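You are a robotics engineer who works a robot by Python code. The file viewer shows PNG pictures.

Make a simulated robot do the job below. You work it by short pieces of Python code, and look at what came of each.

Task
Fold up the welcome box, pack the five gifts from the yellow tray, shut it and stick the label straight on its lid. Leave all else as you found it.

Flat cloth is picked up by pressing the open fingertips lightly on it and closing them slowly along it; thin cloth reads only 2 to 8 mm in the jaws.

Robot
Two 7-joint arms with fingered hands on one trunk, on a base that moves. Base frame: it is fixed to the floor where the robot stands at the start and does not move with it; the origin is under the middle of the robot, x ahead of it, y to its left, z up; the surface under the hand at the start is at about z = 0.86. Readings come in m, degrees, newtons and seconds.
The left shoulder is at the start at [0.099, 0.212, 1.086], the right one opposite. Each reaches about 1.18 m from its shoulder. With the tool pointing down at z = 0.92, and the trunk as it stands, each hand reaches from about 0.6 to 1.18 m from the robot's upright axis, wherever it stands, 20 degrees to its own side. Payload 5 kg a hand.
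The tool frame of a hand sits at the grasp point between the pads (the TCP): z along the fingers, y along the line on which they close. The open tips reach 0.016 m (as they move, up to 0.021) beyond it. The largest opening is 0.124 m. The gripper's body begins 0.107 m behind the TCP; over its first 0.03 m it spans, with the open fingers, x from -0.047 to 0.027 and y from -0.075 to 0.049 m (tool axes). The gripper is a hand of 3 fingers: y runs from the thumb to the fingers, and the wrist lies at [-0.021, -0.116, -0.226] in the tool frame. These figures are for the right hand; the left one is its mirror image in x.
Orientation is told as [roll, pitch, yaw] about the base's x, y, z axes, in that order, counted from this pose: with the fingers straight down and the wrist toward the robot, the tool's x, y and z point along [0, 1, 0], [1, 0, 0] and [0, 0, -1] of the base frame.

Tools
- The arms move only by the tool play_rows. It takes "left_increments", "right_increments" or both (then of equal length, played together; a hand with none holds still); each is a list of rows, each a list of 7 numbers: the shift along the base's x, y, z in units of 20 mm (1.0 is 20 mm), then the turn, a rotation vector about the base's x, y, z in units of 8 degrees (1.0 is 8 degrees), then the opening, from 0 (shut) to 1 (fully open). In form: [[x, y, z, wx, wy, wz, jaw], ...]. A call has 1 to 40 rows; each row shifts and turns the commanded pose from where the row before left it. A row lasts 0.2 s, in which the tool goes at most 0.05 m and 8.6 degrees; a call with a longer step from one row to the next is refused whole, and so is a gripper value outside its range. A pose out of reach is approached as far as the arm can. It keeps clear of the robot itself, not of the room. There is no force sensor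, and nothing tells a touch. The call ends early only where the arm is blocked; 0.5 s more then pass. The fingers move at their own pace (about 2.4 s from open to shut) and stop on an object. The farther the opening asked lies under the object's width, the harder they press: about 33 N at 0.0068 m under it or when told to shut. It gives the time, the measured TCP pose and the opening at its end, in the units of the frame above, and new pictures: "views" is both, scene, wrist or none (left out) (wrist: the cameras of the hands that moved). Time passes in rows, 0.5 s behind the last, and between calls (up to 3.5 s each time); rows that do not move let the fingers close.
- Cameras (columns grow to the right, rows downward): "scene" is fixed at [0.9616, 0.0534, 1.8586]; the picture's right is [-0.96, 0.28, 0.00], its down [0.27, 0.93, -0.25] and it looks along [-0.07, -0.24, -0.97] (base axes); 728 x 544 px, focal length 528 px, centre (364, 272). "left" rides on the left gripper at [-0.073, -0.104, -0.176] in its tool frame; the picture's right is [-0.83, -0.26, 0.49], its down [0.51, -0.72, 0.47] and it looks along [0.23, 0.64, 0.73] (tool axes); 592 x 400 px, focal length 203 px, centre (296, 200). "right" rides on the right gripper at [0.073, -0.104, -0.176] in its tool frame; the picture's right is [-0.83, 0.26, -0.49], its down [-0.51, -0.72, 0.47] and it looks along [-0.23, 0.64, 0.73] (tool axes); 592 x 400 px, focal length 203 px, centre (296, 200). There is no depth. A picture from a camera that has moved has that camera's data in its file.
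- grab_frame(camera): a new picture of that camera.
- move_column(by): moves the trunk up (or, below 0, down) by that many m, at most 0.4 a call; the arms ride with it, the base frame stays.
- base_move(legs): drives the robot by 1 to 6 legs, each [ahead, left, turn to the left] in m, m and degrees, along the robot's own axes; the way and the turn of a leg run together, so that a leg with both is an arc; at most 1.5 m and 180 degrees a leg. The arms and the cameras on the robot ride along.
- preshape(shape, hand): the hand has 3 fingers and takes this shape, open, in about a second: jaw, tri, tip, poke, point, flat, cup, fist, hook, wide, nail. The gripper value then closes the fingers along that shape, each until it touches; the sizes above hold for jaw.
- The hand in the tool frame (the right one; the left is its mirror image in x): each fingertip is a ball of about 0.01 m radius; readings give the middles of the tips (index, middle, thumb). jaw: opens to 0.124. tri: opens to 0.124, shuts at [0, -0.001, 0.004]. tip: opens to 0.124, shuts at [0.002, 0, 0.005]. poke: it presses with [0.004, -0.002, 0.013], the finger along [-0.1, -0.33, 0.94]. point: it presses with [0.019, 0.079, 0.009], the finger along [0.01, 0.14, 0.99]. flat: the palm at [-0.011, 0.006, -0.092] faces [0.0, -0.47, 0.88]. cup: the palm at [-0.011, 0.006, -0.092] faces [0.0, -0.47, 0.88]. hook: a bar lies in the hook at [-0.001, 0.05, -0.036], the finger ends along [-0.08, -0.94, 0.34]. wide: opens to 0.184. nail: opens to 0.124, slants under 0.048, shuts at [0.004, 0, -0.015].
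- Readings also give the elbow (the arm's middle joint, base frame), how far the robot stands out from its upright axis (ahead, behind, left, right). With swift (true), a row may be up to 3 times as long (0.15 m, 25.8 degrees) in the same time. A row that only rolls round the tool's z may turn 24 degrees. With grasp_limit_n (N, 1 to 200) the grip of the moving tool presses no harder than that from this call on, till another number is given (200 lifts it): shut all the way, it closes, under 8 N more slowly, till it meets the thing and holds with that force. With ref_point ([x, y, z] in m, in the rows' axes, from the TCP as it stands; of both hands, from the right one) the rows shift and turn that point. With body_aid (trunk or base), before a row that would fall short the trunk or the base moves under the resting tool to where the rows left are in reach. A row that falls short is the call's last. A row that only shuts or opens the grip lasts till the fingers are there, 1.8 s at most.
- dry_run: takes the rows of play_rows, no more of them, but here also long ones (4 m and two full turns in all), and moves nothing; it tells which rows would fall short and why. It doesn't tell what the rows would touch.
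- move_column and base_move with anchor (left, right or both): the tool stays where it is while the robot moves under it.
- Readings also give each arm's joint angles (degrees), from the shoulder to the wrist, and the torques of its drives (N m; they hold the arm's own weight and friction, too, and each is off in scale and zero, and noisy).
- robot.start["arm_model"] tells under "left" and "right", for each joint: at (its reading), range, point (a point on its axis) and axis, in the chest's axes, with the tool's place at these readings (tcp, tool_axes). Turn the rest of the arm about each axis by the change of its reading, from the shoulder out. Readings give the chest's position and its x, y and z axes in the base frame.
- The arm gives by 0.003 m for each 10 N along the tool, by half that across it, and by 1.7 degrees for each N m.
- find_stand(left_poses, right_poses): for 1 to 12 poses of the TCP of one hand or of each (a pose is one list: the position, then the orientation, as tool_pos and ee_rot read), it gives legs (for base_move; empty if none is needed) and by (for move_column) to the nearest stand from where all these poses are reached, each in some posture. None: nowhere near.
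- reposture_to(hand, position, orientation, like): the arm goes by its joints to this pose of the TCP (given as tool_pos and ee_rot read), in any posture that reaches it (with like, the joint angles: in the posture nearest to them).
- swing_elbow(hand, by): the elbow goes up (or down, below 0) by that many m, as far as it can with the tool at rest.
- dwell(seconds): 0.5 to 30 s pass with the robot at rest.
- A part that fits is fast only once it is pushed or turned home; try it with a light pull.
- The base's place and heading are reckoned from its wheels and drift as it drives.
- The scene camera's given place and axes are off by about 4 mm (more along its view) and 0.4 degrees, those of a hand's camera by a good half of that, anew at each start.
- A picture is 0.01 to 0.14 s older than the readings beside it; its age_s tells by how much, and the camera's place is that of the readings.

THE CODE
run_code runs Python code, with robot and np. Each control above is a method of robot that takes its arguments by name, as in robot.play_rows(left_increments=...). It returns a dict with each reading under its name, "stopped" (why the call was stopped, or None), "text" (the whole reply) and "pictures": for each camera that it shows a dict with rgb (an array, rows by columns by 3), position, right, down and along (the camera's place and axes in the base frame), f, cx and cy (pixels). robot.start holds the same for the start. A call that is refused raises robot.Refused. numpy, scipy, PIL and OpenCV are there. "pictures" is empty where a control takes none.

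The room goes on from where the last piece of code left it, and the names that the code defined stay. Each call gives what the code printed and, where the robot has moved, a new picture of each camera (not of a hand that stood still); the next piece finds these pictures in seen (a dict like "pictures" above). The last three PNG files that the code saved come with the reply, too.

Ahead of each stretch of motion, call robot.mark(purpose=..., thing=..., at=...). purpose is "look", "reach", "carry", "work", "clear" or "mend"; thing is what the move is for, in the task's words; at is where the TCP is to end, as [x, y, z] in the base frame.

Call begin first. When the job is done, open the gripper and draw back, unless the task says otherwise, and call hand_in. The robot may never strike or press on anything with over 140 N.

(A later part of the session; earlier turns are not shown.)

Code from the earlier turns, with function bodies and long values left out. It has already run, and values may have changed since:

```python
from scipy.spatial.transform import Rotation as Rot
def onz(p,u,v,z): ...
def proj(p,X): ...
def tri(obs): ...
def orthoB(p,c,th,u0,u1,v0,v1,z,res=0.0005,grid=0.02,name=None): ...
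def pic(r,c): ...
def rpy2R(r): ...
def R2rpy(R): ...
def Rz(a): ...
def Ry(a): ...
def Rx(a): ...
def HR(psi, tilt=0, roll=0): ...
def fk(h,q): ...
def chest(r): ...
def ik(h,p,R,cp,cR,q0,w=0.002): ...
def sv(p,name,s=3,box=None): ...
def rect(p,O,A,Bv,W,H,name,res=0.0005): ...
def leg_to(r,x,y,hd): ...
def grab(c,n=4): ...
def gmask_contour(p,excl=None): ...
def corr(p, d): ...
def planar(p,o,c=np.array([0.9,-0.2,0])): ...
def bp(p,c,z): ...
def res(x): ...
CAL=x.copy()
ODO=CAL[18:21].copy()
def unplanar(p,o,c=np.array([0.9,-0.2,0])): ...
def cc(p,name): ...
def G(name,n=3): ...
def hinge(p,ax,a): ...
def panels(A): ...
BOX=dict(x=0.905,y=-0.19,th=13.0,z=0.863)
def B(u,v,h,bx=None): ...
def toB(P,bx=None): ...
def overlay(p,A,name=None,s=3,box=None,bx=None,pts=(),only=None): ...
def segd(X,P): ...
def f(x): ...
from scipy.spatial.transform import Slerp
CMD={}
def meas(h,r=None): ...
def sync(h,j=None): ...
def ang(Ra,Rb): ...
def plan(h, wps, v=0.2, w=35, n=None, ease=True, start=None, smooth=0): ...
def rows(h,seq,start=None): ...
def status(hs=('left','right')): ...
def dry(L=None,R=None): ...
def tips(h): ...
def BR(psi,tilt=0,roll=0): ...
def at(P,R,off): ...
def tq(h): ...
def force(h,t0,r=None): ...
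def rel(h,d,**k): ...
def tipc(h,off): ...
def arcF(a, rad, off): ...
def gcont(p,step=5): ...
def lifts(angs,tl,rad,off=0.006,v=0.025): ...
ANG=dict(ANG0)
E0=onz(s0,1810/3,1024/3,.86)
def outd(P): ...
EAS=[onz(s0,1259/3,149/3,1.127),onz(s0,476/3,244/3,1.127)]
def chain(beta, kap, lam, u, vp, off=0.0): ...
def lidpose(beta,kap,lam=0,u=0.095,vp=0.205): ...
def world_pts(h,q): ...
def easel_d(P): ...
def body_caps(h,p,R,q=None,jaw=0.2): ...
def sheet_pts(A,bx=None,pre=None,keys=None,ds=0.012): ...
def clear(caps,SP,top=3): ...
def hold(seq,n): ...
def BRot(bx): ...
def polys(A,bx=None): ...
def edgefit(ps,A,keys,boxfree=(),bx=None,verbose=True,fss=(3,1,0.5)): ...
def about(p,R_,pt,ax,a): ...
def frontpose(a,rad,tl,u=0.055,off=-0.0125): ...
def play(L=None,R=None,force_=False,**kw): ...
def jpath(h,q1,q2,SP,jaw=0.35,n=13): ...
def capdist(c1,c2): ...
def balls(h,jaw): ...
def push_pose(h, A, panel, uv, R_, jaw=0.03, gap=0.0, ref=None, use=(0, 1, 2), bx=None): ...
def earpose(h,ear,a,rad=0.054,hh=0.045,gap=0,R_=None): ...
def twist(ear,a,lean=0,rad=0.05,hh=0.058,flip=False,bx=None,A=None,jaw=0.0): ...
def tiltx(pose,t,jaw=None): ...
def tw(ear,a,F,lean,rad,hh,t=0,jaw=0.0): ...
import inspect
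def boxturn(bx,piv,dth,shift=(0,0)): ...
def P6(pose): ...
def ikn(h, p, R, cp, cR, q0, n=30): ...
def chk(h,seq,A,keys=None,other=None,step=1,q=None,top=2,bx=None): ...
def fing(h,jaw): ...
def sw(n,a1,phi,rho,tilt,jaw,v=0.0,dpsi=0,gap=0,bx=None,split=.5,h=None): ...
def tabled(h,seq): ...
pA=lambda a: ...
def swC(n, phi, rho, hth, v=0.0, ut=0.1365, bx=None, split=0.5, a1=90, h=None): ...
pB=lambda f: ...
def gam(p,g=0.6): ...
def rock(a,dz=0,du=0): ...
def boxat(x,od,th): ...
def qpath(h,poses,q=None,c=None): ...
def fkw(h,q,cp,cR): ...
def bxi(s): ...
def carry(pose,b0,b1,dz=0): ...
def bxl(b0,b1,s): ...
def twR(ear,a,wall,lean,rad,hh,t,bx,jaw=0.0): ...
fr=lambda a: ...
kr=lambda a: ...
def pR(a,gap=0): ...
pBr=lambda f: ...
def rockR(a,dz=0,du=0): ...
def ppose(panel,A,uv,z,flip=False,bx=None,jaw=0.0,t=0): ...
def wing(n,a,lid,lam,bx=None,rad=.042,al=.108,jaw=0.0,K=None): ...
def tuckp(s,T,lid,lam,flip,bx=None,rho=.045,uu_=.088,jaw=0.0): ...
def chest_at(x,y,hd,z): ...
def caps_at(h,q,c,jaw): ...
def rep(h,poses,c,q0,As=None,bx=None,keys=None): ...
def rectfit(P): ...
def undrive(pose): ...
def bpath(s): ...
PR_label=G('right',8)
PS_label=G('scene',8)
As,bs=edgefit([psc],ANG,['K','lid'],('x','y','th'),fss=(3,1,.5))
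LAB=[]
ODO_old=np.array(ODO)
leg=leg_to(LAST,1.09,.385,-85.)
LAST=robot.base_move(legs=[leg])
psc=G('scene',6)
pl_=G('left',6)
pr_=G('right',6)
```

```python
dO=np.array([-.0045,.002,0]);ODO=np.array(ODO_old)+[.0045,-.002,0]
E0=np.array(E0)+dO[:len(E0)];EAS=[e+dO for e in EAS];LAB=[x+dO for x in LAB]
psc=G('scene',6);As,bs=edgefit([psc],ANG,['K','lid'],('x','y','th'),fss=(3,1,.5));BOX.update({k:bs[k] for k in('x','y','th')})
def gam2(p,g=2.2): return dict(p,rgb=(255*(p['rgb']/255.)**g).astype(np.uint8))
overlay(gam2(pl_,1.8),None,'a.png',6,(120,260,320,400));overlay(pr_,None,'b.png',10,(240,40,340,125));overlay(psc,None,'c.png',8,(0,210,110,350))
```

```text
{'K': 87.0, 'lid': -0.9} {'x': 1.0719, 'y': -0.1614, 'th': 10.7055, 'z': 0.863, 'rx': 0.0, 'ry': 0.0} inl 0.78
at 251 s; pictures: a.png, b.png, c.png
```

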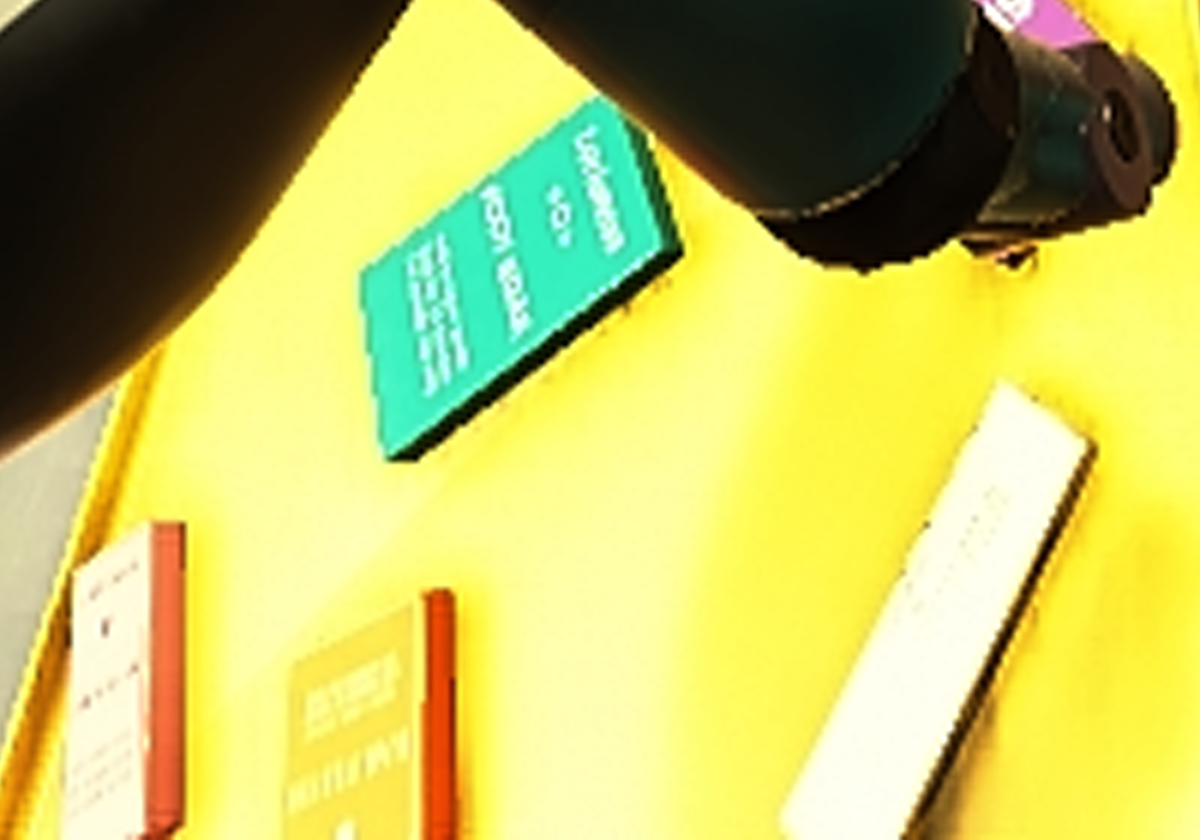

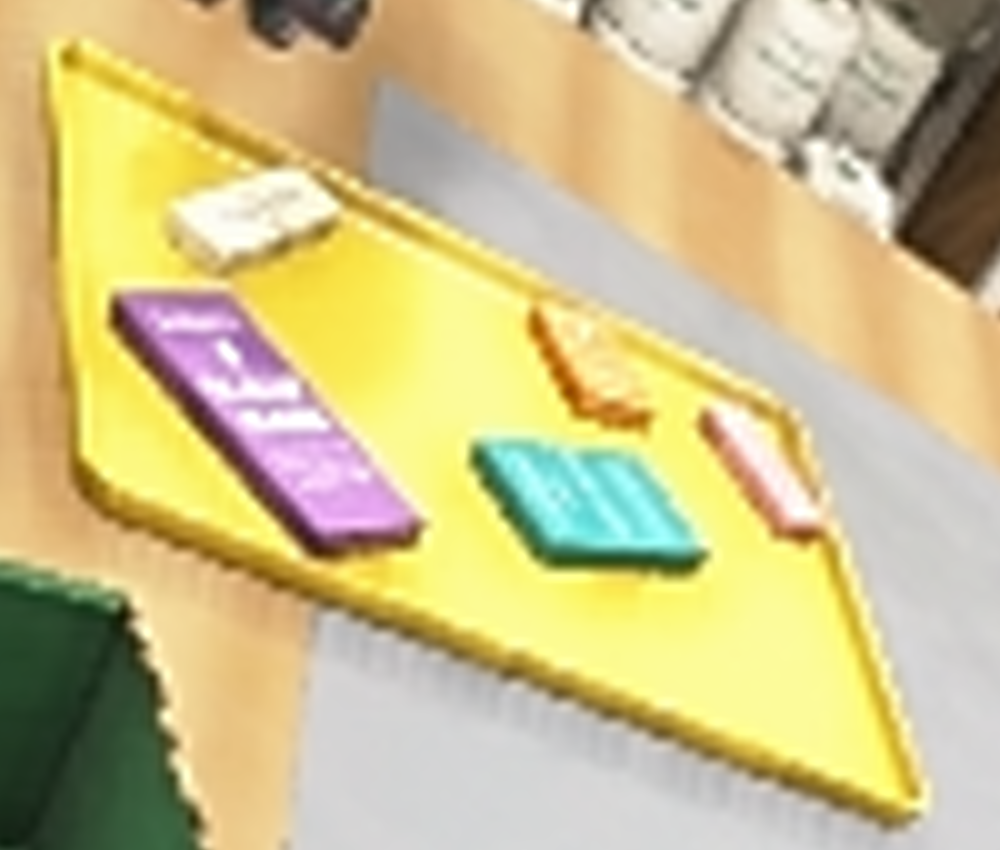

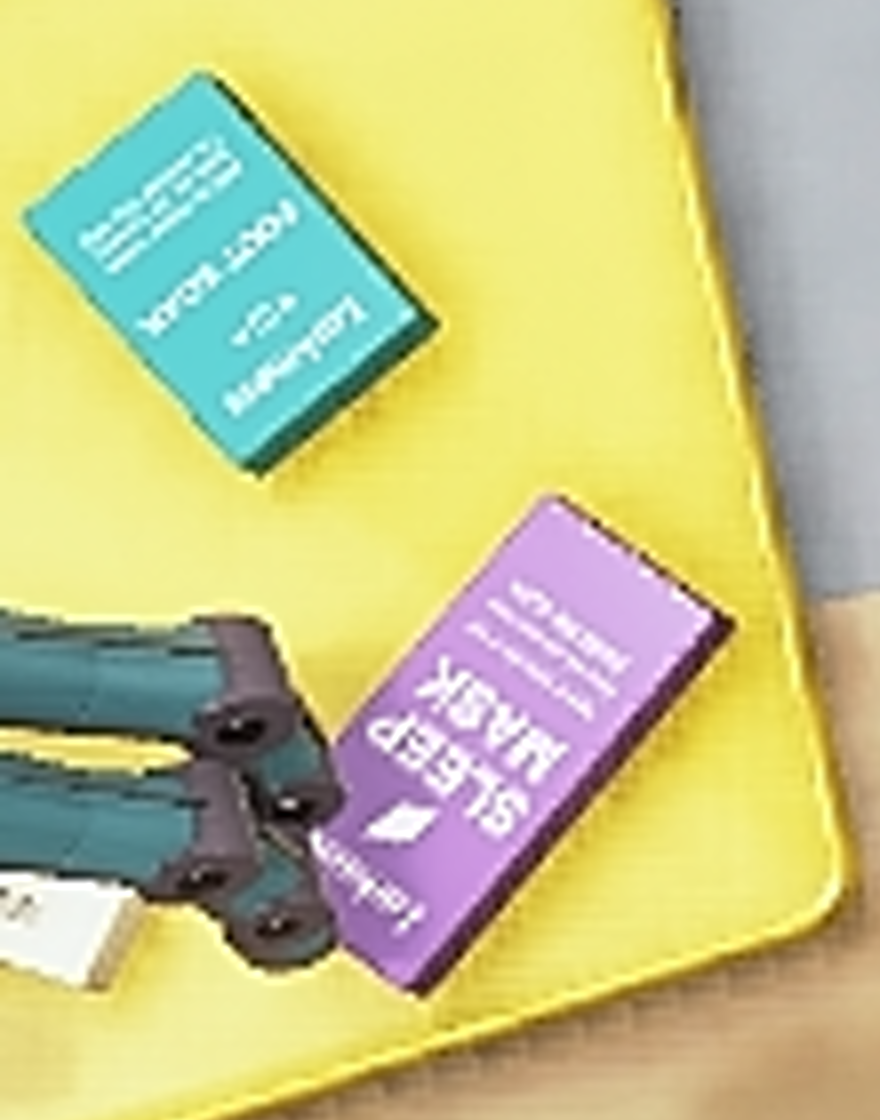

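```python
Lp=lambda a,b:(pl_,120+a/6,260+b/6);Rp=lambda a,b:(pr_,240+a/10,40+b/10);Sp=lambda a,b:(psc,a/8,210+b/8)
T_=[]
for o in [(Lp(598,97),Sp(415,308)),(Lp(665,248),Sp(240,462)),(Lp(385,458),Sp(22,215)),(Lp(360,272),Sp(200,70))]:
    X,e=tri(o);print('teal top',X,e);T_.append(X)
print(rectfit(T_))
print('teal bottom',tri([Lp(683,255),Sp(260,478)]))
print('white top',tri([Lp(1087,442),Sp(83,985)]),'bottom',tri([Lp(1097,450),Sp(103,990)]))
def zh(p,top,bot,z0):
    X=onz(p,*bot,z0);hs=np.linspace(0,.04,81);return hs[np.argmin([np.linalg.norm(proj(p,X+[0,0,h])-top) for h in hs])]
for z0 in (.863,):
  print('h teal',zh(psc,Sp(240,462)[1:],Sp(260,478)[1:],z0),zh(pl_,Lp(385,458)[1:],Lp(412,460)[1:],z0),'purple',zh(psc,Sp(400,985)[1:],Sp(420,998)[1:],z0),'white',zh(psc,Sp(83,985)[1:],Sp(103,990)[1:],z0),
   'red',zh(pl_,Lp(152,522)[1:],Lp(185,523)[1:],z0),'orange',zh(pl_,Lp(422,592)[1:],Lp(455,590)[1:],z0))
zt=0.878
print('purple',rectfit([onz(*Sp(a,b),zt) for a,b in[(548,492),(718,610),(400,985),(232,862)]]))
print('white',[onz(*Lp(a,b),zt).round(4) for a,b in[(1002,380),(1087,442),(895,840),(780,815)]])
print('red',[onz(*Lp(a,b),zt).round(4) for a,b in[(76,570),(152,522),(145,828),(62,840)]])
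print('orange',[onz(*Lp(a,b),zt).round(4) for a,b in[(292,655),(422,592),(424,840),(280,840)]])
print('R white',[onz(*Rp(a,b),zt).round(3) for a,b in[(170,207),(222,250),(340,208),(295,168)]],'orange',[onz(*Rp(a,b),zt).round(3) for a,b in[(535,310),(585,400),(652,412),(600,320)]],'red',[onz(*Rp(a,b),zt).round(3) for a,b in[(708,408),(790,520),(825,520),(745,408)]])
print('tray',[onz(*Rp(a,b),.872).round(3) for a,b in[(55,38),(85,485),(922,805),(800,400)]],[onz(*Lp(a,b),.872).round(3) for a,b in[(148,350),(0,770)]])
```

```text
teal top [ 1.438  -0.4084  0.8771] [array([ 1.7, -0.5]), array([-1.1, -1.1])]
teal top [ 1.4825 -0.3799  0.8782] [array([ 0.9, -0.3]), array([-0.6, -0.6])]
teal top [ 1.5228 -0.4558  0.8808] [array([ 0.9, -0.5]), array([-0.7, -0.4])]
teal top [ 1.4765 -0.481   0.8801] [array([ 0.7, -0.3]), array([-0.6, -0.4])]
(array([ 1.48  , -0.4313]), np.float64(0.0527), np.float64(30.6), np.float64(0.0841), np.float64(-62.1))
teal bottom (array([ 1.483 , -0.3786,  0.8705]), [array([ 1.3, -0.4]), array([-0.8, -0.8])])
white top (array([ 1.5353, -0.2654,  0.8777]), [array([ 1.5, -0.2]), array([-0.4, -1. ])]) bottom (array([ 1.5364, -0.2659,  0.8687]), [array([ 1.7, -0.2]), array([-0.5, -1.1])])
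h teal 0.009000000000000001 0.0095 purple 0.009000000000000001 white 0.007 red 0.0105 orange 0.0115
purple (array([ 1.4384, -0.2959]), np.float64(0.0524), np.float64(129.7), np.float64(0.1089), np.float64(38.4))
white [array([ 1.5219, -0.2867,  0.878 ]), array([ 1.5353, -0.2674,  0.878 ]), array([ 1.5969, -0.3122,  0.878 ]), array([ 1.5929, -0.338 ,  0.878 ])]
red [array([ 1.5405, -0.5578,  0.878 ]), array([ 1.5315, -0.5354,  0.878 ]), array([ 1.5919, -0.5071,  0.878 ]), array([ 1.5936, -0.5324,  0.878 ])]
orange [array([ 1.5619, -0.4753,  0.878 ]), array([ 1.5517, -0.4395,  0.878 ]), array([ 1.5952, -0.4256,  0.878 ]), array([ 1.5946, -0.4657,  0.878 ])]
R white [array([ 1.535, -0.264,  0.878]), array([ 1.523, -0.282,  0.878]), array([ 1.596, -0.335,  0.878]), array([ 1.608, -0.317,  0.878])] orange [array([ 1.596, -0.421,  0.878]), array([ 1.546, -0.437,  0.878]), array([ 1.563, -0.472,  0.878]), array([ 1.616, -0.455,  0.878])] red [array([ 1.59 , -0.505,  0.878]), array([ 1.533, -0.535,  0.878]), array([ 1.547, -0.557,  0.878]), array([ 1.606, -0.528,  0.878])]
tray [array([ 1.624, -0.226,  0.872]), array([ 1.362, -0.231,  0.872]), array([ 1.383, -0.57 ,  0.872]), array([ 1.654, -0.573,  0.872])] [array([ 1.487, -0.566,  0.872]), array([ 1.581, -0.569,  0.872])]
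at 251 s; pictures: none, as the robot has not moved
```

```python
print(LAST['left_fingertips'],LAST['left_width'])
GF={'purple':dict(c=np.array([1.4384,-.2959]),ax=129.0,w=.0524),'teal':dict(c=np.array([1.480,-.431]),ax=29.0,w=.0527)}
ZT=0.868
def gpose(c,hd,w,z,off=0,extra=.016):
    R_=HR(hd);return (np.array([c[0],c[1],z])+R_[:,0]*off,R_,(w+extra)/.124)
print(HR(BOX['th']+180)[:,0])
for hd in(-51,-231):
    g=gpose(GF['purple']['c'],hd,.0524,ZT+.018)
    seq=plan('left',[(g[0]+[0,0,.05],g[1],g[2]),g],w=40);print(hd,len(seq),dry(seq).split('\n')[0]);chk('left',seq,ANG,keys=['WL'],step=100)
for u,v,ln in[(-.042,-.018,5),(-.042,-.018,8),(.04,-.018,5)]:
    P=(B(u,v,.018),HR(BOX['th']+180,0,-ln),.55);q=qpath('left',[P])[0][0];cs,W=caps_at('left',np.array(q,float),chest(LAST),.55)
    print(u,ln,q,clear(cs,sheet_pts(ANG,keys=['lid','T','WL','F','K','L3','R3','L2','R2']),5))
```

```text
[[-0.0086, 0.0372, 0.0045], [0.0167, 0.0369, 0.0049], [0.0009, -0.039, 0.0033]] 0.0527
[ 0.1858 -0.9826  0.    ]
-51 18 every row is in reach
0 [ 0.371 -0.144  0.13 ] [ 53  49 -39  82  97 -88 -57] 0.0 [(0.106, 'fore', 'WL'), (0.126, 'fore2', 'WL')] (0.428, 'fore2', 'idx1') low 0.152 eas 0.39
17 [ 0.335 -0.2    0.023] [ 39  38 -39  99  14 -87  68] 0.0 [(-0.03, 'fore', 'WL'), (-0.028, 'fore2', 'WL')] (0.221, 'fore2', 'idx1') low 0.048 eas 0.31
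-231 12 every row is in reach
0 [ 0.371 -0.144  0.13 ] [ 54  48 -40  80  97 -90 -60] 0.0 [(0.104, 'fore', 'WL'), (0.124, 'fore2', 'WL')] (0.426, 'fore2', 'idx1') low 0.152 eas 0.39
11 [ 0.335 -0.2    0.023] [  66   29  -56   50   87 -109 -128] 0.0 [(0.025, 'fore', 'WL'), (0.035, 'fore2', 'WL')] (0.315, 'fore', 'idx1') low 0.048 eas 0.33
-0.042 5 [49, 22, -56, 94, 68, -71, -30] [(0.001, 'idx1', 'R3'), (0.002, 'mid1', 'R3'), (0.013, 'idx1', 'R2'), (0.014, 'fore', 'WL'), (0.014, 'mid1', 'R2')]
-0.042 8 [49, 21, -56, 92, 71, -72, -30] [(-0.003, 'idx1', 'R3'), (-0.003, 'mid1', 'R3'), (0.009, 'idx1', 'R2'), (0.011, 'mid1', 'R2'), (0.014, 'fore', 'WL')]
0.04 5 [46, 30, -53, 99, 72, -71, -34] [(-0.004, 'thumb1', 'L3'), (0.003, 'thumb1', 'L2'), (0.019, 'hand', 'F'), (0.023, 'cam', 'WL'), (0.025, 'mid1', 'F')]
at 251 s; pictures: scene
```

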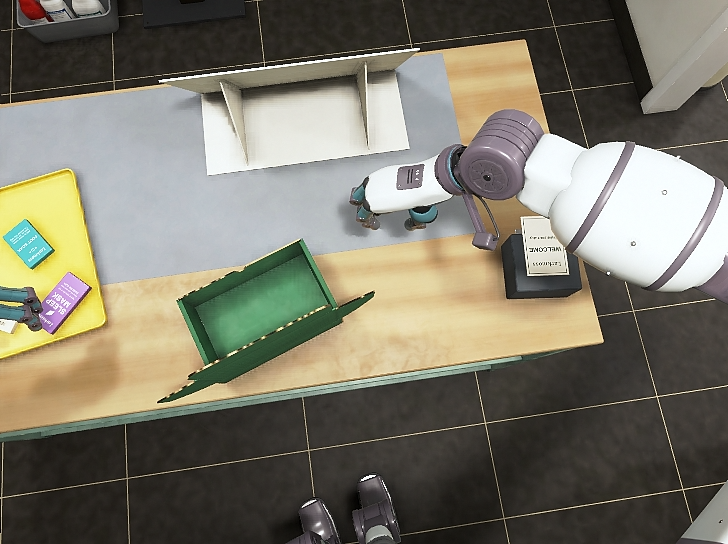

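```python
def world_pts(h,q):
    cp,cR=chest(LAST);a,b,pts,_=fk(h,q);return cp+cR@a,cR@b,cp+np.array(pts)@cR.T
cp,cR=chest(LAST)
for hd in(-51,-231):
    g=gpose(GF['purple']['c'],hd,.0524,ZT+.018)
    seq=plan('left',[(g[0]+[0,0,.05],g[1],g[2]),g],w=40);chk('left',seq,ANG,keys=['WL'],step=100)
```

```text
0 [ 0.371 -0.144  0.13 ] [ 53  49 -39  82  97 -88 -57] 0.0 [(0.255, 'idx1', 'WL'), (0.276, 'hand', 'WL')] (0.524, 'idx1', 'idx1') low 0.152 eas 0.39
17 [ 0.335 -0.2    0.023] [ 39  38 -39  99  14 -87  68] 0.0 [(0.152, 'fore', 'WL'), (0.164, 'fore2', 'WL')] (0.41, 'cam', 'idx1') low 0.048 eas 0.31
0 [ 0.371 -0.144  0.13 ] [ 54  48 -40  80  97 -90 -60] 0.0 [(0.252, 'idx1', 'WL'), (0.273, 'mid1', 'WL')] (0.523, 'idx1', 'idx1') low 0.152 eas 0.39
11 [ 0.335 -0.2    0.023] [  66   29  -56   50   87 -109 -128] 0.0 [(0.259, 'elbow', 'WL'), (0.262, 'mid1', 'WL')] (0.527, 'mid1', 'idx1') low 0.048 eas 0.35
at 251 s; pictures: none, as the robot has not moved
```

```python
g=gpose(GF['purple']['c'],-231,.0524,ZT+.016,off=.010,extra=.02)
pre=(g[0]+[0,0,.022],g[1],g[2])
seq=plan('left',[(g[0]+[0,0,.06],Slerp([0,1],Rot.from_matrix([CMD['left'][1],g[1]]))(.85).as_matrix(),g[2]),pre],w=40,smooth=1)
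robot.mark(purpose='reach',thing='gift: sleep mask',at=[float(x) for x in g[0]])
play(seq)
pl2=G('left',4);psc=G('scene',3)
def grect(c,ax,w,l,z):
    a=np.array([np.cos(np.radians(ax)),np.sin(np.radians(ax))]);b=np.array([-a[1],a[0]])
    return [np.r_[c+i*a*w/2+j*b*l/2,z] for i,j in[(-1,-1),(1,-1),(1,1),(-1,1)]]
overlay(pl2,None,'a.png',4,(150,120,450,380),pts=grect(GF['purple']['c'],129,.0524,.109,.878)+list(tips('left')))
overlay(psc,None,'b.png',6,(0,200,160,370),pts=grect(GF['purple']['c'],129,.0524,.109,.878)+list(tips('left')))
print(tips('left'))
```

```text
left B [ 0.3281 -0.2036  0.0428] err mm [ 1.5  1.7 -0.2] deg 0.2 w 0.0711 q [  69   29  -58   51   90 -110 -126] el [1.54 0.03 1.18]
[[ 1.4105 -0.2593  0.9011]
 [ 1.3914 -0.2751  0.9003]
 [ 1.4617 -0.3367  0.9021]]
at 253 s; pictures: scene, left, a.png, b.png
```

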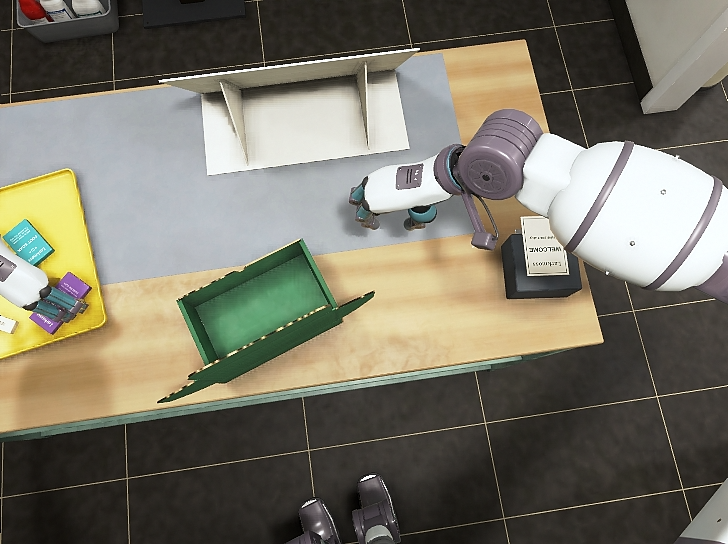

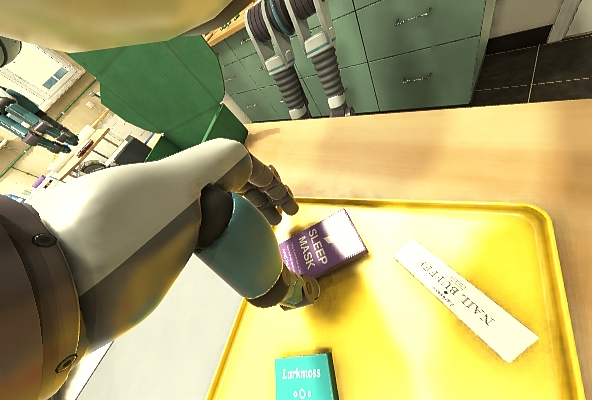

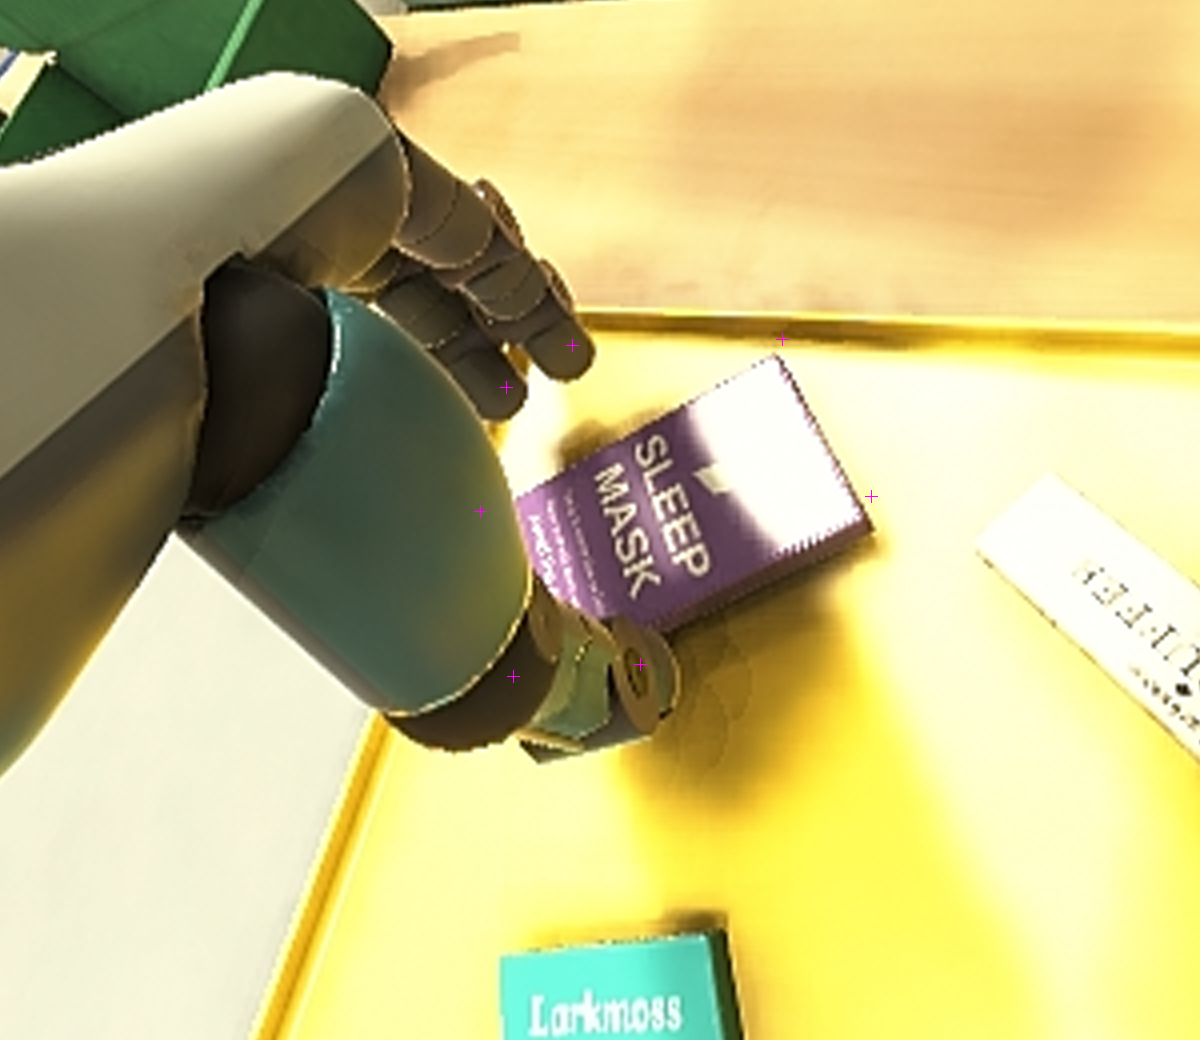

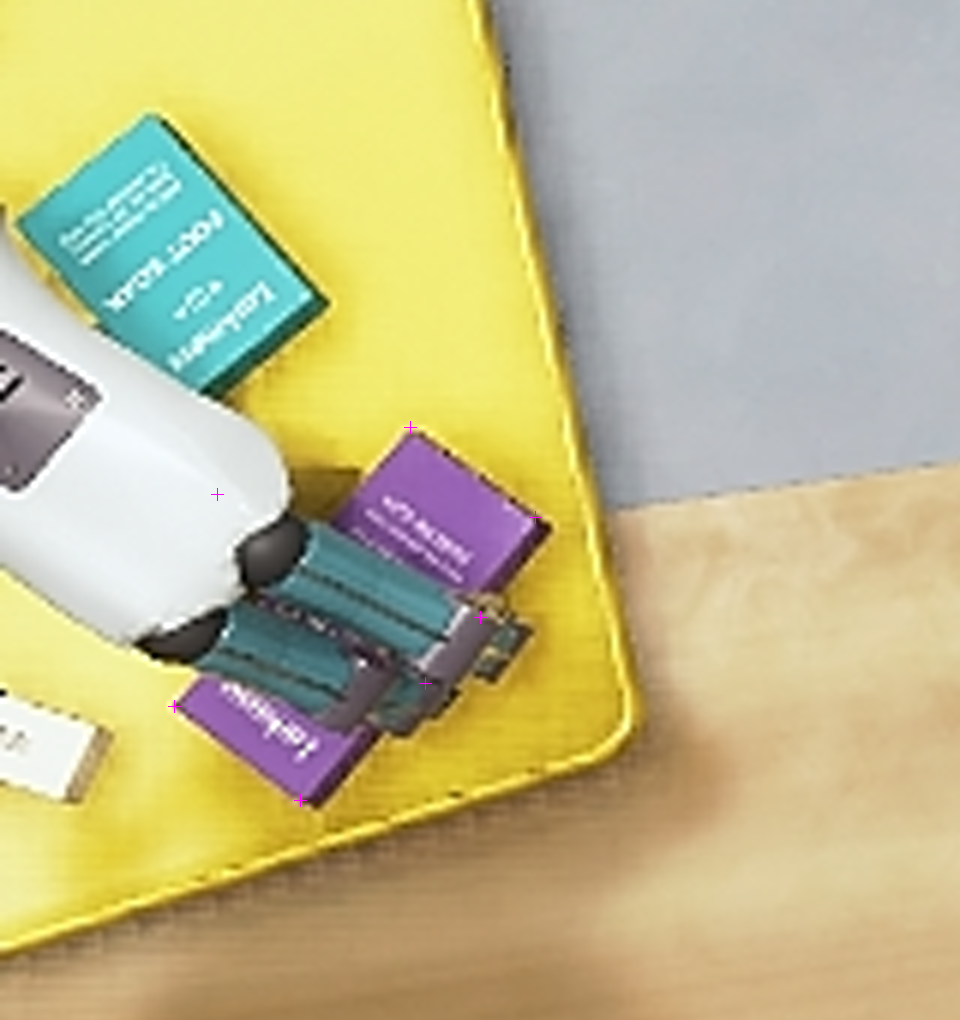

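```python
L2=lambda a,b:(pl2,150+a/4,120+b/4)
print(tri([L2(777,355),Sp(400,985)]),tri([L2(866,517),Sp(232,862)]))
for z in(.874,.878): print(z,onz(*L2(777,355),z),onz(*L2(866,517),z),onz(*Sp(400,985),z),onz(*Sp(232,862),z),onz(*L2(720,932),z),onz(*L2(501,957),z))
overlay(gam2(pl2,2.5),None,'a.png',6,(380,220,560,380))
print(tri([L2(1055,475),Lp(1087,442)]),tri([L2(977,545),Lp(1002,380)]),tri([L2(712,935),Lp(665,248)]))
```

```text
(array([ 1.4641, -0.2439,  0.8764]), [array([ 1.2, -1.2]), array([ 0.5, -0.9])]) (array([ 1.4975, -0.2848,  0.8757]), [array([ 1.7, -1.6]), array([ 0.5, -1.2])])
0.874 [ 1.4619 -0.2444  0.874 ] [ 1.4957 -0.2864  0.874 ] [ 1.4666 -0.2431  0.874 ] [ 1.4998 -0.2835  0.874 ] [ 1.483 -0.382  0.874] [ 1.4325 -0.4093  0.874 ]
0.878 [ 1.4637 -0.2462  0.878 ] [ 1.4969 -0.2873  0.878 ] [ 1.4645 -0.2419  0.878 ] [ 1.4976 -0.2821  0.878 ] [ 1.4844 -0.3812  0.878 ] [ 1.4349 -0.4079  0.878 ]
(array([ 1.535 , -0.2685,  0.8745]), [array([0.1, 0. ]), array([ 0. , -0.1])]) (array([ 1.5215, -0.288 ,  0.8749]), [array([0.1, 0. ]), array([ 0. , -0.1])]) (array([ 1.4823, -0.3827,  0.8765]), [array([ 0., -0.]), array([ 0., -0.])])
at 253 s; pictures: a.png
```

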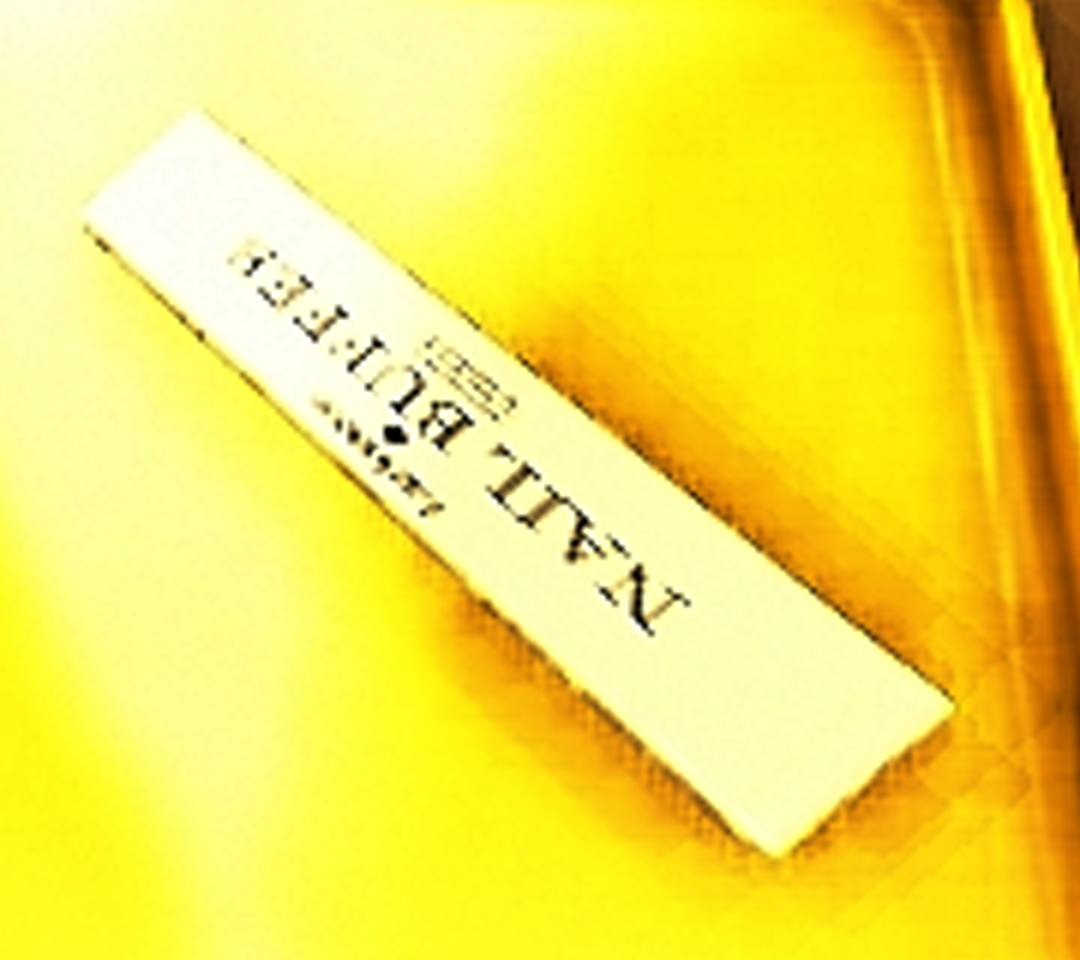

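```python
Wc=rectfit([onz(pl2,380+a/6,220+b/6,.8747) for a,b in[(195,108),(82,213),(775,855),(955,705)]]);print(Wc)
GF['white']=dict(c=Wc[0],ax=Wc[2],w=Wc[1]);GF['purple']['c']=np.array([1.4365,-.2985]);GF['teal']['c']=np.array([1.479,-.4325])
g=gpose(GF['purple']['c'],-231,.0524,.878,off=.010,extra=.018)
seq=plan('left',[g],v=.06)
play(seq);print(tips('left'))
```

```text
(array([ 1.5638, -0.3035]), np.float64(0.0235), np.float64(-124.7), np.float64(0.0894), np.float64(-35.3))
left B [ 0.3252 -0.2053  0.0173] err mm [0.9 2.1 2.3] deg 0.2 w 0.0714 q [  68   28  -58   47   88 -108 -129] el [1.52 0.03 1.17]
[[ 1.4074 -0.2632  0.8757]
 [ 1.3889 -0.2774  0.8749]
 [ 1.4592 -0.3388  0.8765]]
at 255 s; pictures: scene, left
```

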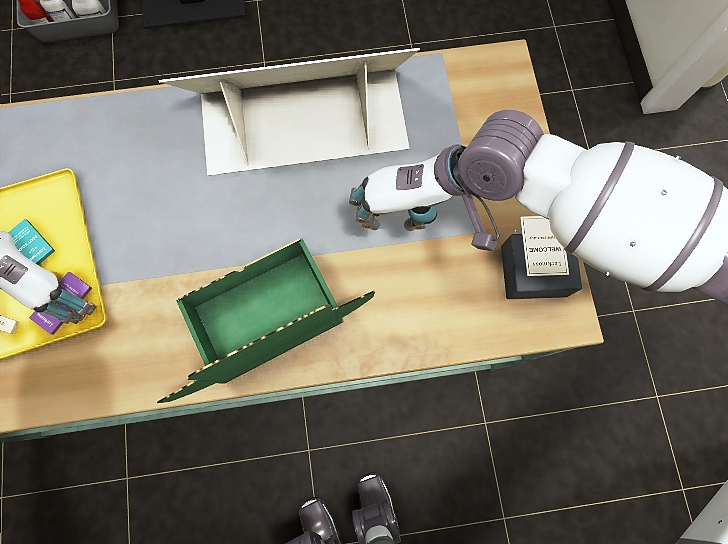

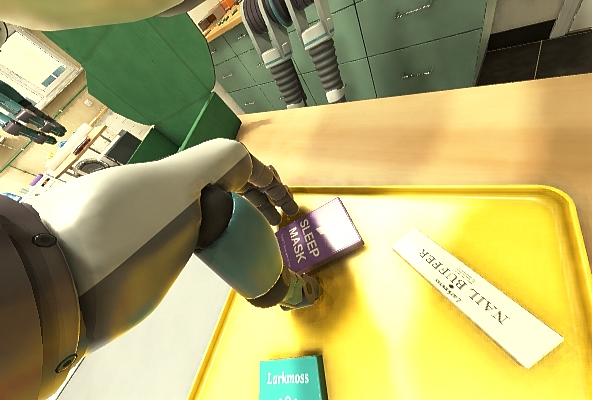

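```python
c_=CMD['left'];sh=[c_[0]+[0,0,.001],c_[1],0.0]
play([sh,sh,sh],grasp_limit_n=10)
robot.mark(purpose='carry',thing='gift: sleep mask',at=[float(x) for x in B(.031,-.016,.016)])
play(plan('left',[(sh[0]+[0,0,.04],None)],v=.08))
pl2=G('left',2);overlay(pl2,None,'a.png',4,(180,130,420,340))
```

```text
left B [ 0.3248 -0.2055  0.0176] err mm [0.5 1.8 1.6] deg 0.2 w 0.052 q [  68   28  -58   47   88 -108 -129] el [1.52 0.03 1.17]
left B [ 0.3254 -0.2069  0.0571] err mm [1.3 0.6 1.1] deg 0.1 w 0.0451 q [  70   30  -61   52   92 -109 -125] el [1.54 0.03 1.19]
at 258 s; pictures: scene, left, a.png
```

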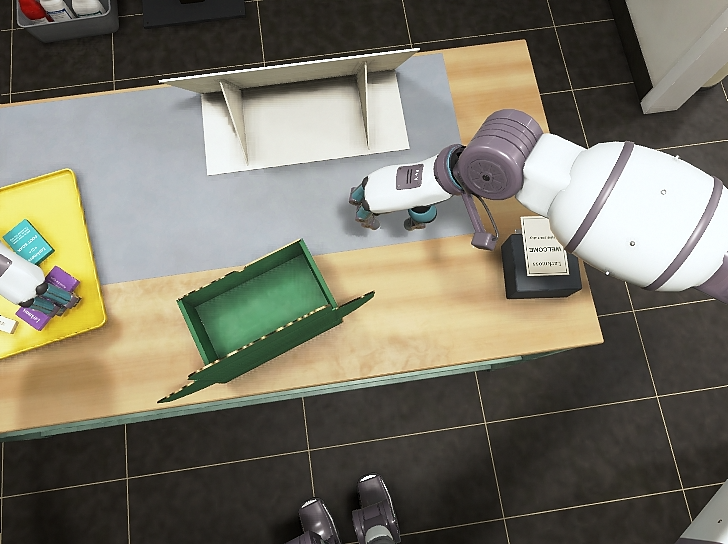

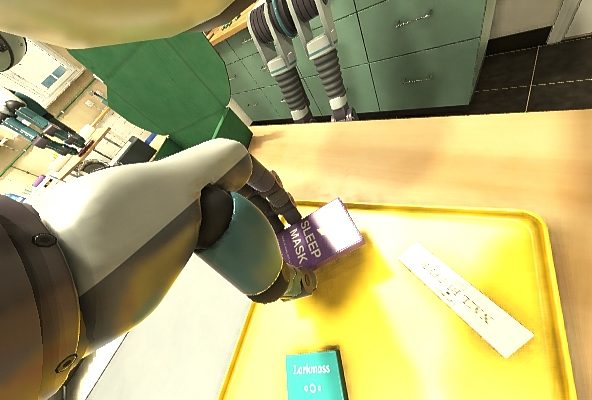

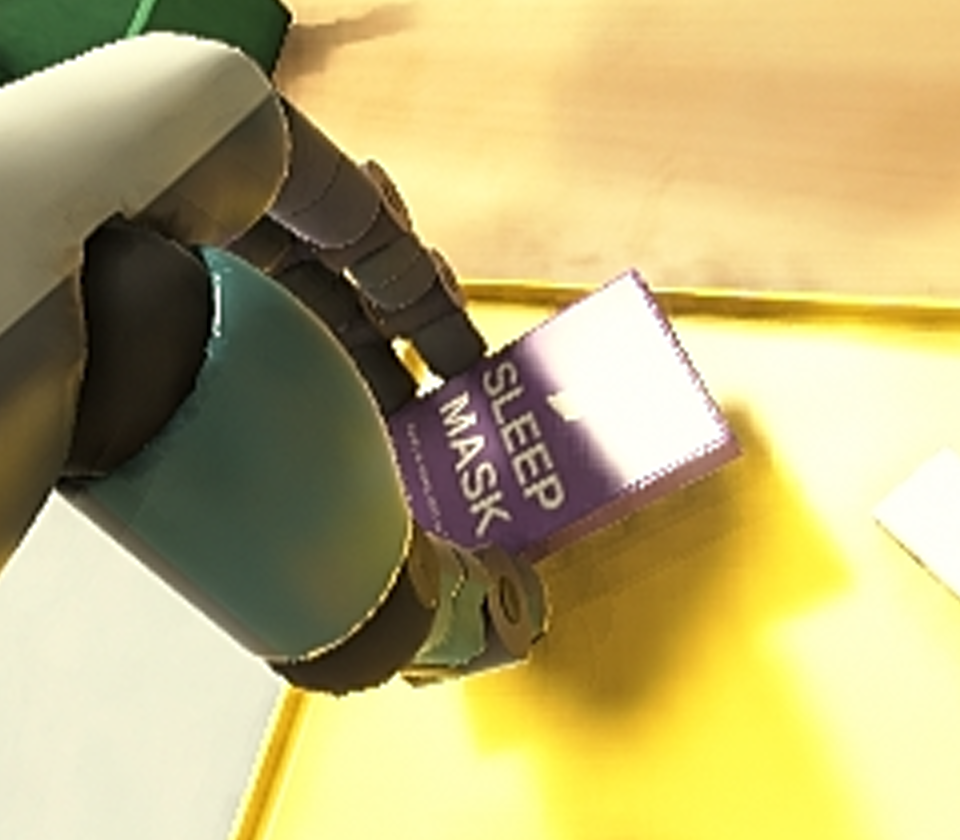

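```python
def topath(h,u,v,hh,lean=3,hc=.112):
    R1=HR(BOX['th']+180,0,-lean);sl=Slerp([0,1],Rot.from_matrix([CMD[h][1],R1]));p=CMD[h][0];e=B(u,v,hc)
    a=p+(e-p)*.25;a[2]=e[2]-.012
    m=B(.16,-.045,hc+.004)
    return [(a,sl(.35).as_matrix()),(m,sl(.85).as_matrix()),(e,R1),(B(u,v,.06),R1),(B(u,v,hh),R1,None,.09)]
seq=plan('left',topath('left',.031,-.016,.0175),v=.22,w=38,smooth=1)
chk('left',seq,ANG,keys=['lid','T','WL','F','K','L3','L2','L1'],step=2)
play(seq)
pl2=G('left',2);psc=G('scene',2);overlay(pl2,ANG,'a.png',2);overlay(psc,None,'b.png',5,(150,220,390,410))
```

```text
0 [ 0.315 -0.201  0.061] [  70   31  -60   54   93 -108 -122] 0.0 [(0.182, 'mid1', 'L1'), (0.184, 'mid1', 'L2')] (0.505, 'hand', 'idx1') low 0.086 eas 0.34
2 [ 0.275 -0.175  0.085] [  66   34  -56   66   97 -103 -103] 0.0 [(0.14, 'mid1', 'L1'), (0.143, 'mid1', 'F')] (0.455, 'hand', 'idx1') low 0.11 eas 0.32
4 [ 0.229 -0.132  0.104] [ 62  37 -53  80  98 -93 -81] 0.0 [(0.093, 'mid1', 'L1'), (0.095, 'mid1', 'L2')] (0.396, 'hand', 'idx1') low 0.129 eas 0.3
6 [ 0.186 -0.077  0.111] [ 57  41 -52  95  94 -82 -60] 0.0 [(0.06, 'mid1', 'L1'), (0.061, 'mid1', 'L2')] (0.343, 'hand', 'idx1') low 0.136 eas 0.31
8 [ 0.125 -0.038  0.115] [ 54  40 -53 104  86 -75 -41] 0.0 [(0.06, 'idx1', 'L2'), (0.06, 'idx1', 'L3')] (0.279, 'hand', 'idx1') low 0.139 eas 0.31
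10 [ 0.051 -0.02   0.105] [ 54  34 -55 106  77 -73 -28] 0.0 [(0.051, 'cam', 'T'), (0.058, 'thumb1', 'L3')] (0.206, 'hand', 'idx1') low 0.129 eas 0.3
12 [ 0.031 -0.016  0.055] [ 51  32 -58 103  73 -69 -29] 0.0 [(0.024, 'cam', 'WL'), (0.028, 'cam', 'lid')] (0.2, 'hand', 'idx1') low 0.079 eas 0.3
14 [ 0.031 -0.016  0.024] [ 50  31 -58 101  72 -67 -31] 0.0 [(0.014, 'cam', 'WL'), (0.026, 'cam', 'lid')] (0.213, 'hand', 'idx1') low 0.048 eas 0.3
15 [ 0.031 -0.016  0.017] [ 49  31 -59 100  72 -67 -31] 0.0 [(0.014, 'cam', 'WL'), (0.026, 'cam', 'lid')] (0.216, 'hand', 'idx1') low 0.042 eas 0.3
left B [ 0.0332 -0.0149  0.0178] err mm [2.  1.5 0.3] deg 0.1 w 0.046 q [ 50  32 -59 100  73 -66 -31] el [1.55 0.12 1.08]
at 262 s; pictures: scene, left, a.png, b.png
```

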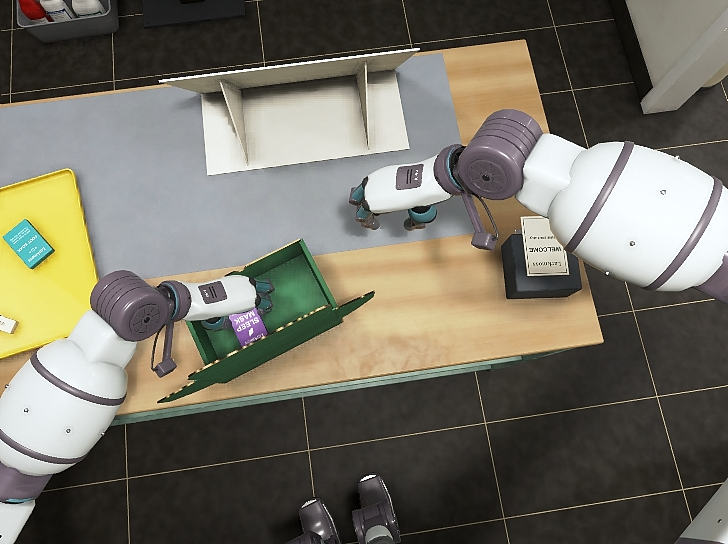

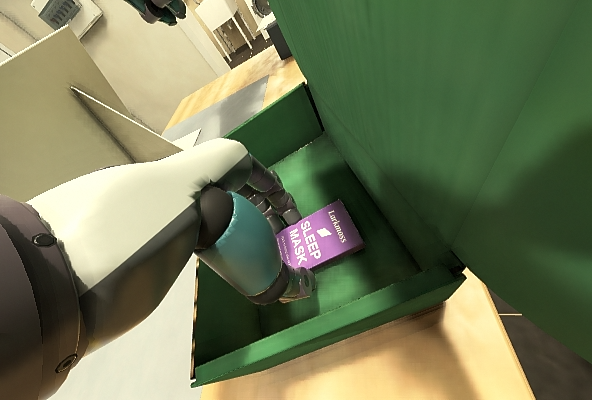

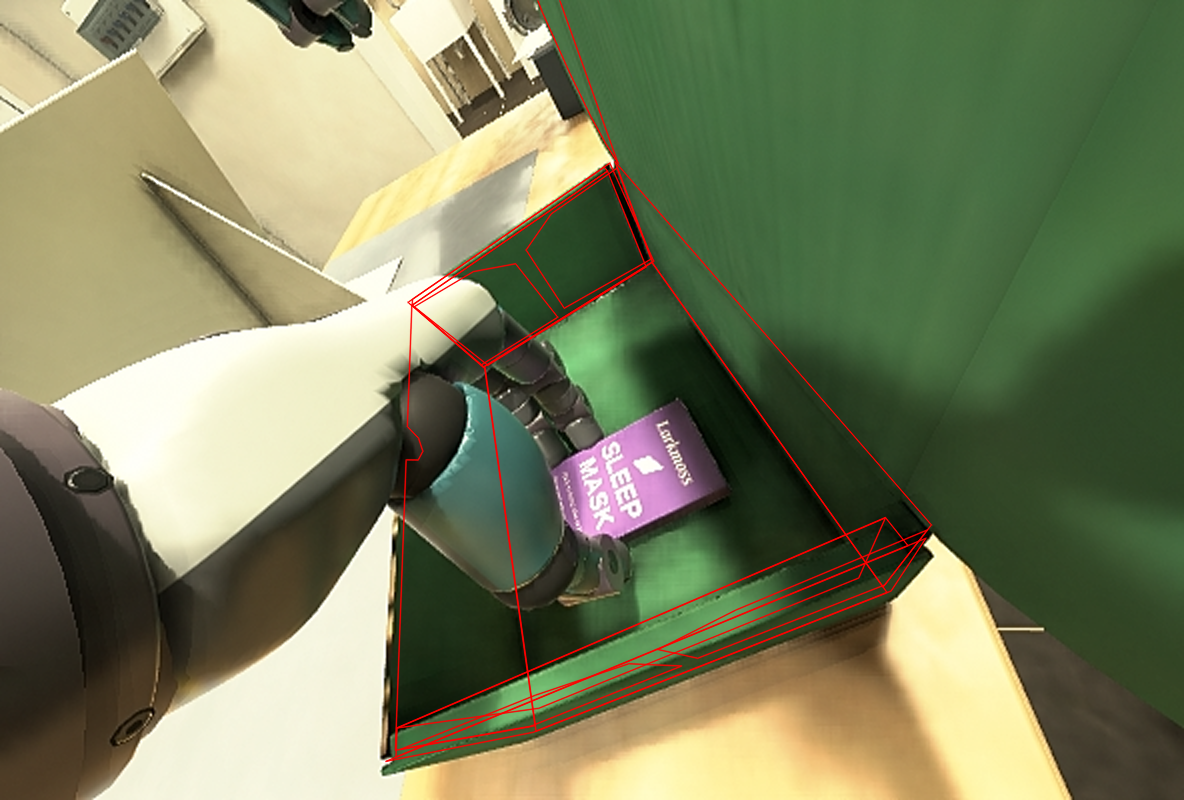

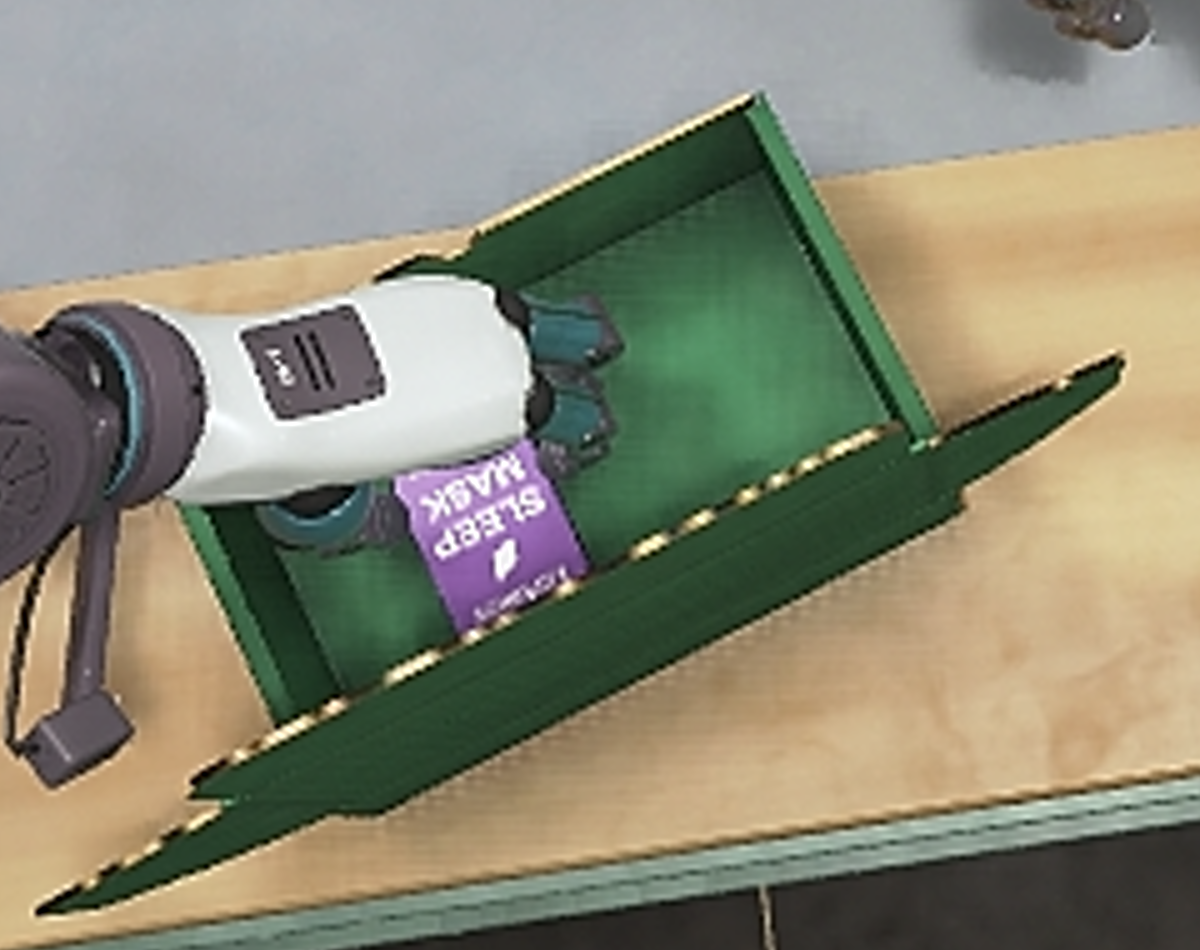

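```python
def frompath(g,jrel,hc=.11,zpre=.022):
    c_=CMD['left'];u,v,_=toB(c_[0]);sl=Slerp([0,1],Rot.from_matrix([c_[1],g[1]]))
    s0=[[c_[0],c_[1],jrel]]
    wp=[(B(u,v,.065),c_[1],jrel),(B(u+.005,v-.005,hc),c_[1],jrel),(B(.17,-.05,hc+.004),sl(.2).as_matrix(),g[2]),(g[0]+[0,0,.065],sl(.93).as_matrix(),g[2]),(g[0]+[0,0,zpre],g[1],g[2])]
    return s0+plan('left',wp,v=.23,w=38,smooth=1,start=s0[0])
g=gpose(GF['teal']['c'],-151,.0527,.878,off=.008,extra=.018)
seq=frompath(g,.50)
chk('left',seq,ANG,keys=['lid','T','WL','F','K','L3','L2','L1'],step=3)
robot.mark(purpose='reach',thing='gift: foot soak',at=[float(x) for x in g[0]])
play(seq)
pl2=G('left',4);psc=G('scene',3)
overlay(pl2,None,'a.png',3,(100,100,500,400),pts=grect(GF['teal']['c'],29,.0527,.085,.8765)+list(tips('left')))
overlay(psc,None,'b.png',5,(150,220,390,410))
```

```text
0 [ 0.031 -0.016  0.017] [ 50  32 -59 100  72 -66 -31] 0.0 [(0.01, 'thumb1', 'L3'), (0.014, 'cam', 'WL')] (0.216, 'hand', 'idx1') low 0.042 eas 0.3
3 [ 0.044 -0.022  0.096] [ 54  34 -57 105  76 -71 -27] 0.0 [(0.04, 'thumb1', 'L3'), (0.041, 'thumb1', 'L2')] (0.198, 'idx1', 'idx1') low 0.12 eas 0.3
6 [ 0.159 -0.055  0.113] [ 53  44 -51 106  83 -71 -34] 0.0 [(0.056, 'mid1', 'F'), (0.057, 'mid1', 'L2')] (0.297, 'idx1', 'idx1') low 0.137 eas 0.31
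9 [ 0.236 -0.158  0.102] [ 56  44 -49  90  87 -72 -45] 0.0 [(0.097, 'idx1', 'L1'), (0.1, 'idx1', 'F')] (0.396, 'idx1', 'idx1') low 0.126 eas 0.28
12 [ 0.305 -0.273  0.089] [ 62  38 -48  67  88 -73 -57] 0.0 [(0.223, 'idx1', 'L1'), (0.226, 'idx1', 'F')] (0.511, 'idx1', 'idx1') low 0.113 eas 0.3
15 [ 0.352 -0.349  0.053] [ 68  30 -47  41  88 -72 -70] 0.0 [(0.276, 'elbow', 'WL'), (0.297, 'fore2', 'WL')] (0.599, 'idx1', 'idx1') low 0.078 eas 0.34
16 [ 0.352 -0.35   0.037] [ 68  29 -47  40  88 -71 -71] 0.0 [(0.269, 'elbow', 'WL'), (0.29, 'fore2', 'WL')] (0.604, 'idx1', 'idx1') low 0.062 eas 0.34
left B [ 0.3532 -0.3495  0.0365] err mm [ 1.   0.3 -0.5] deg 0.2 w 0.0705 q [ 68  29 -46  39  88 -72 -72] el [1.54 0.04 1.18]
at 267 s; pictures: scene, left, a.png, b.png
```

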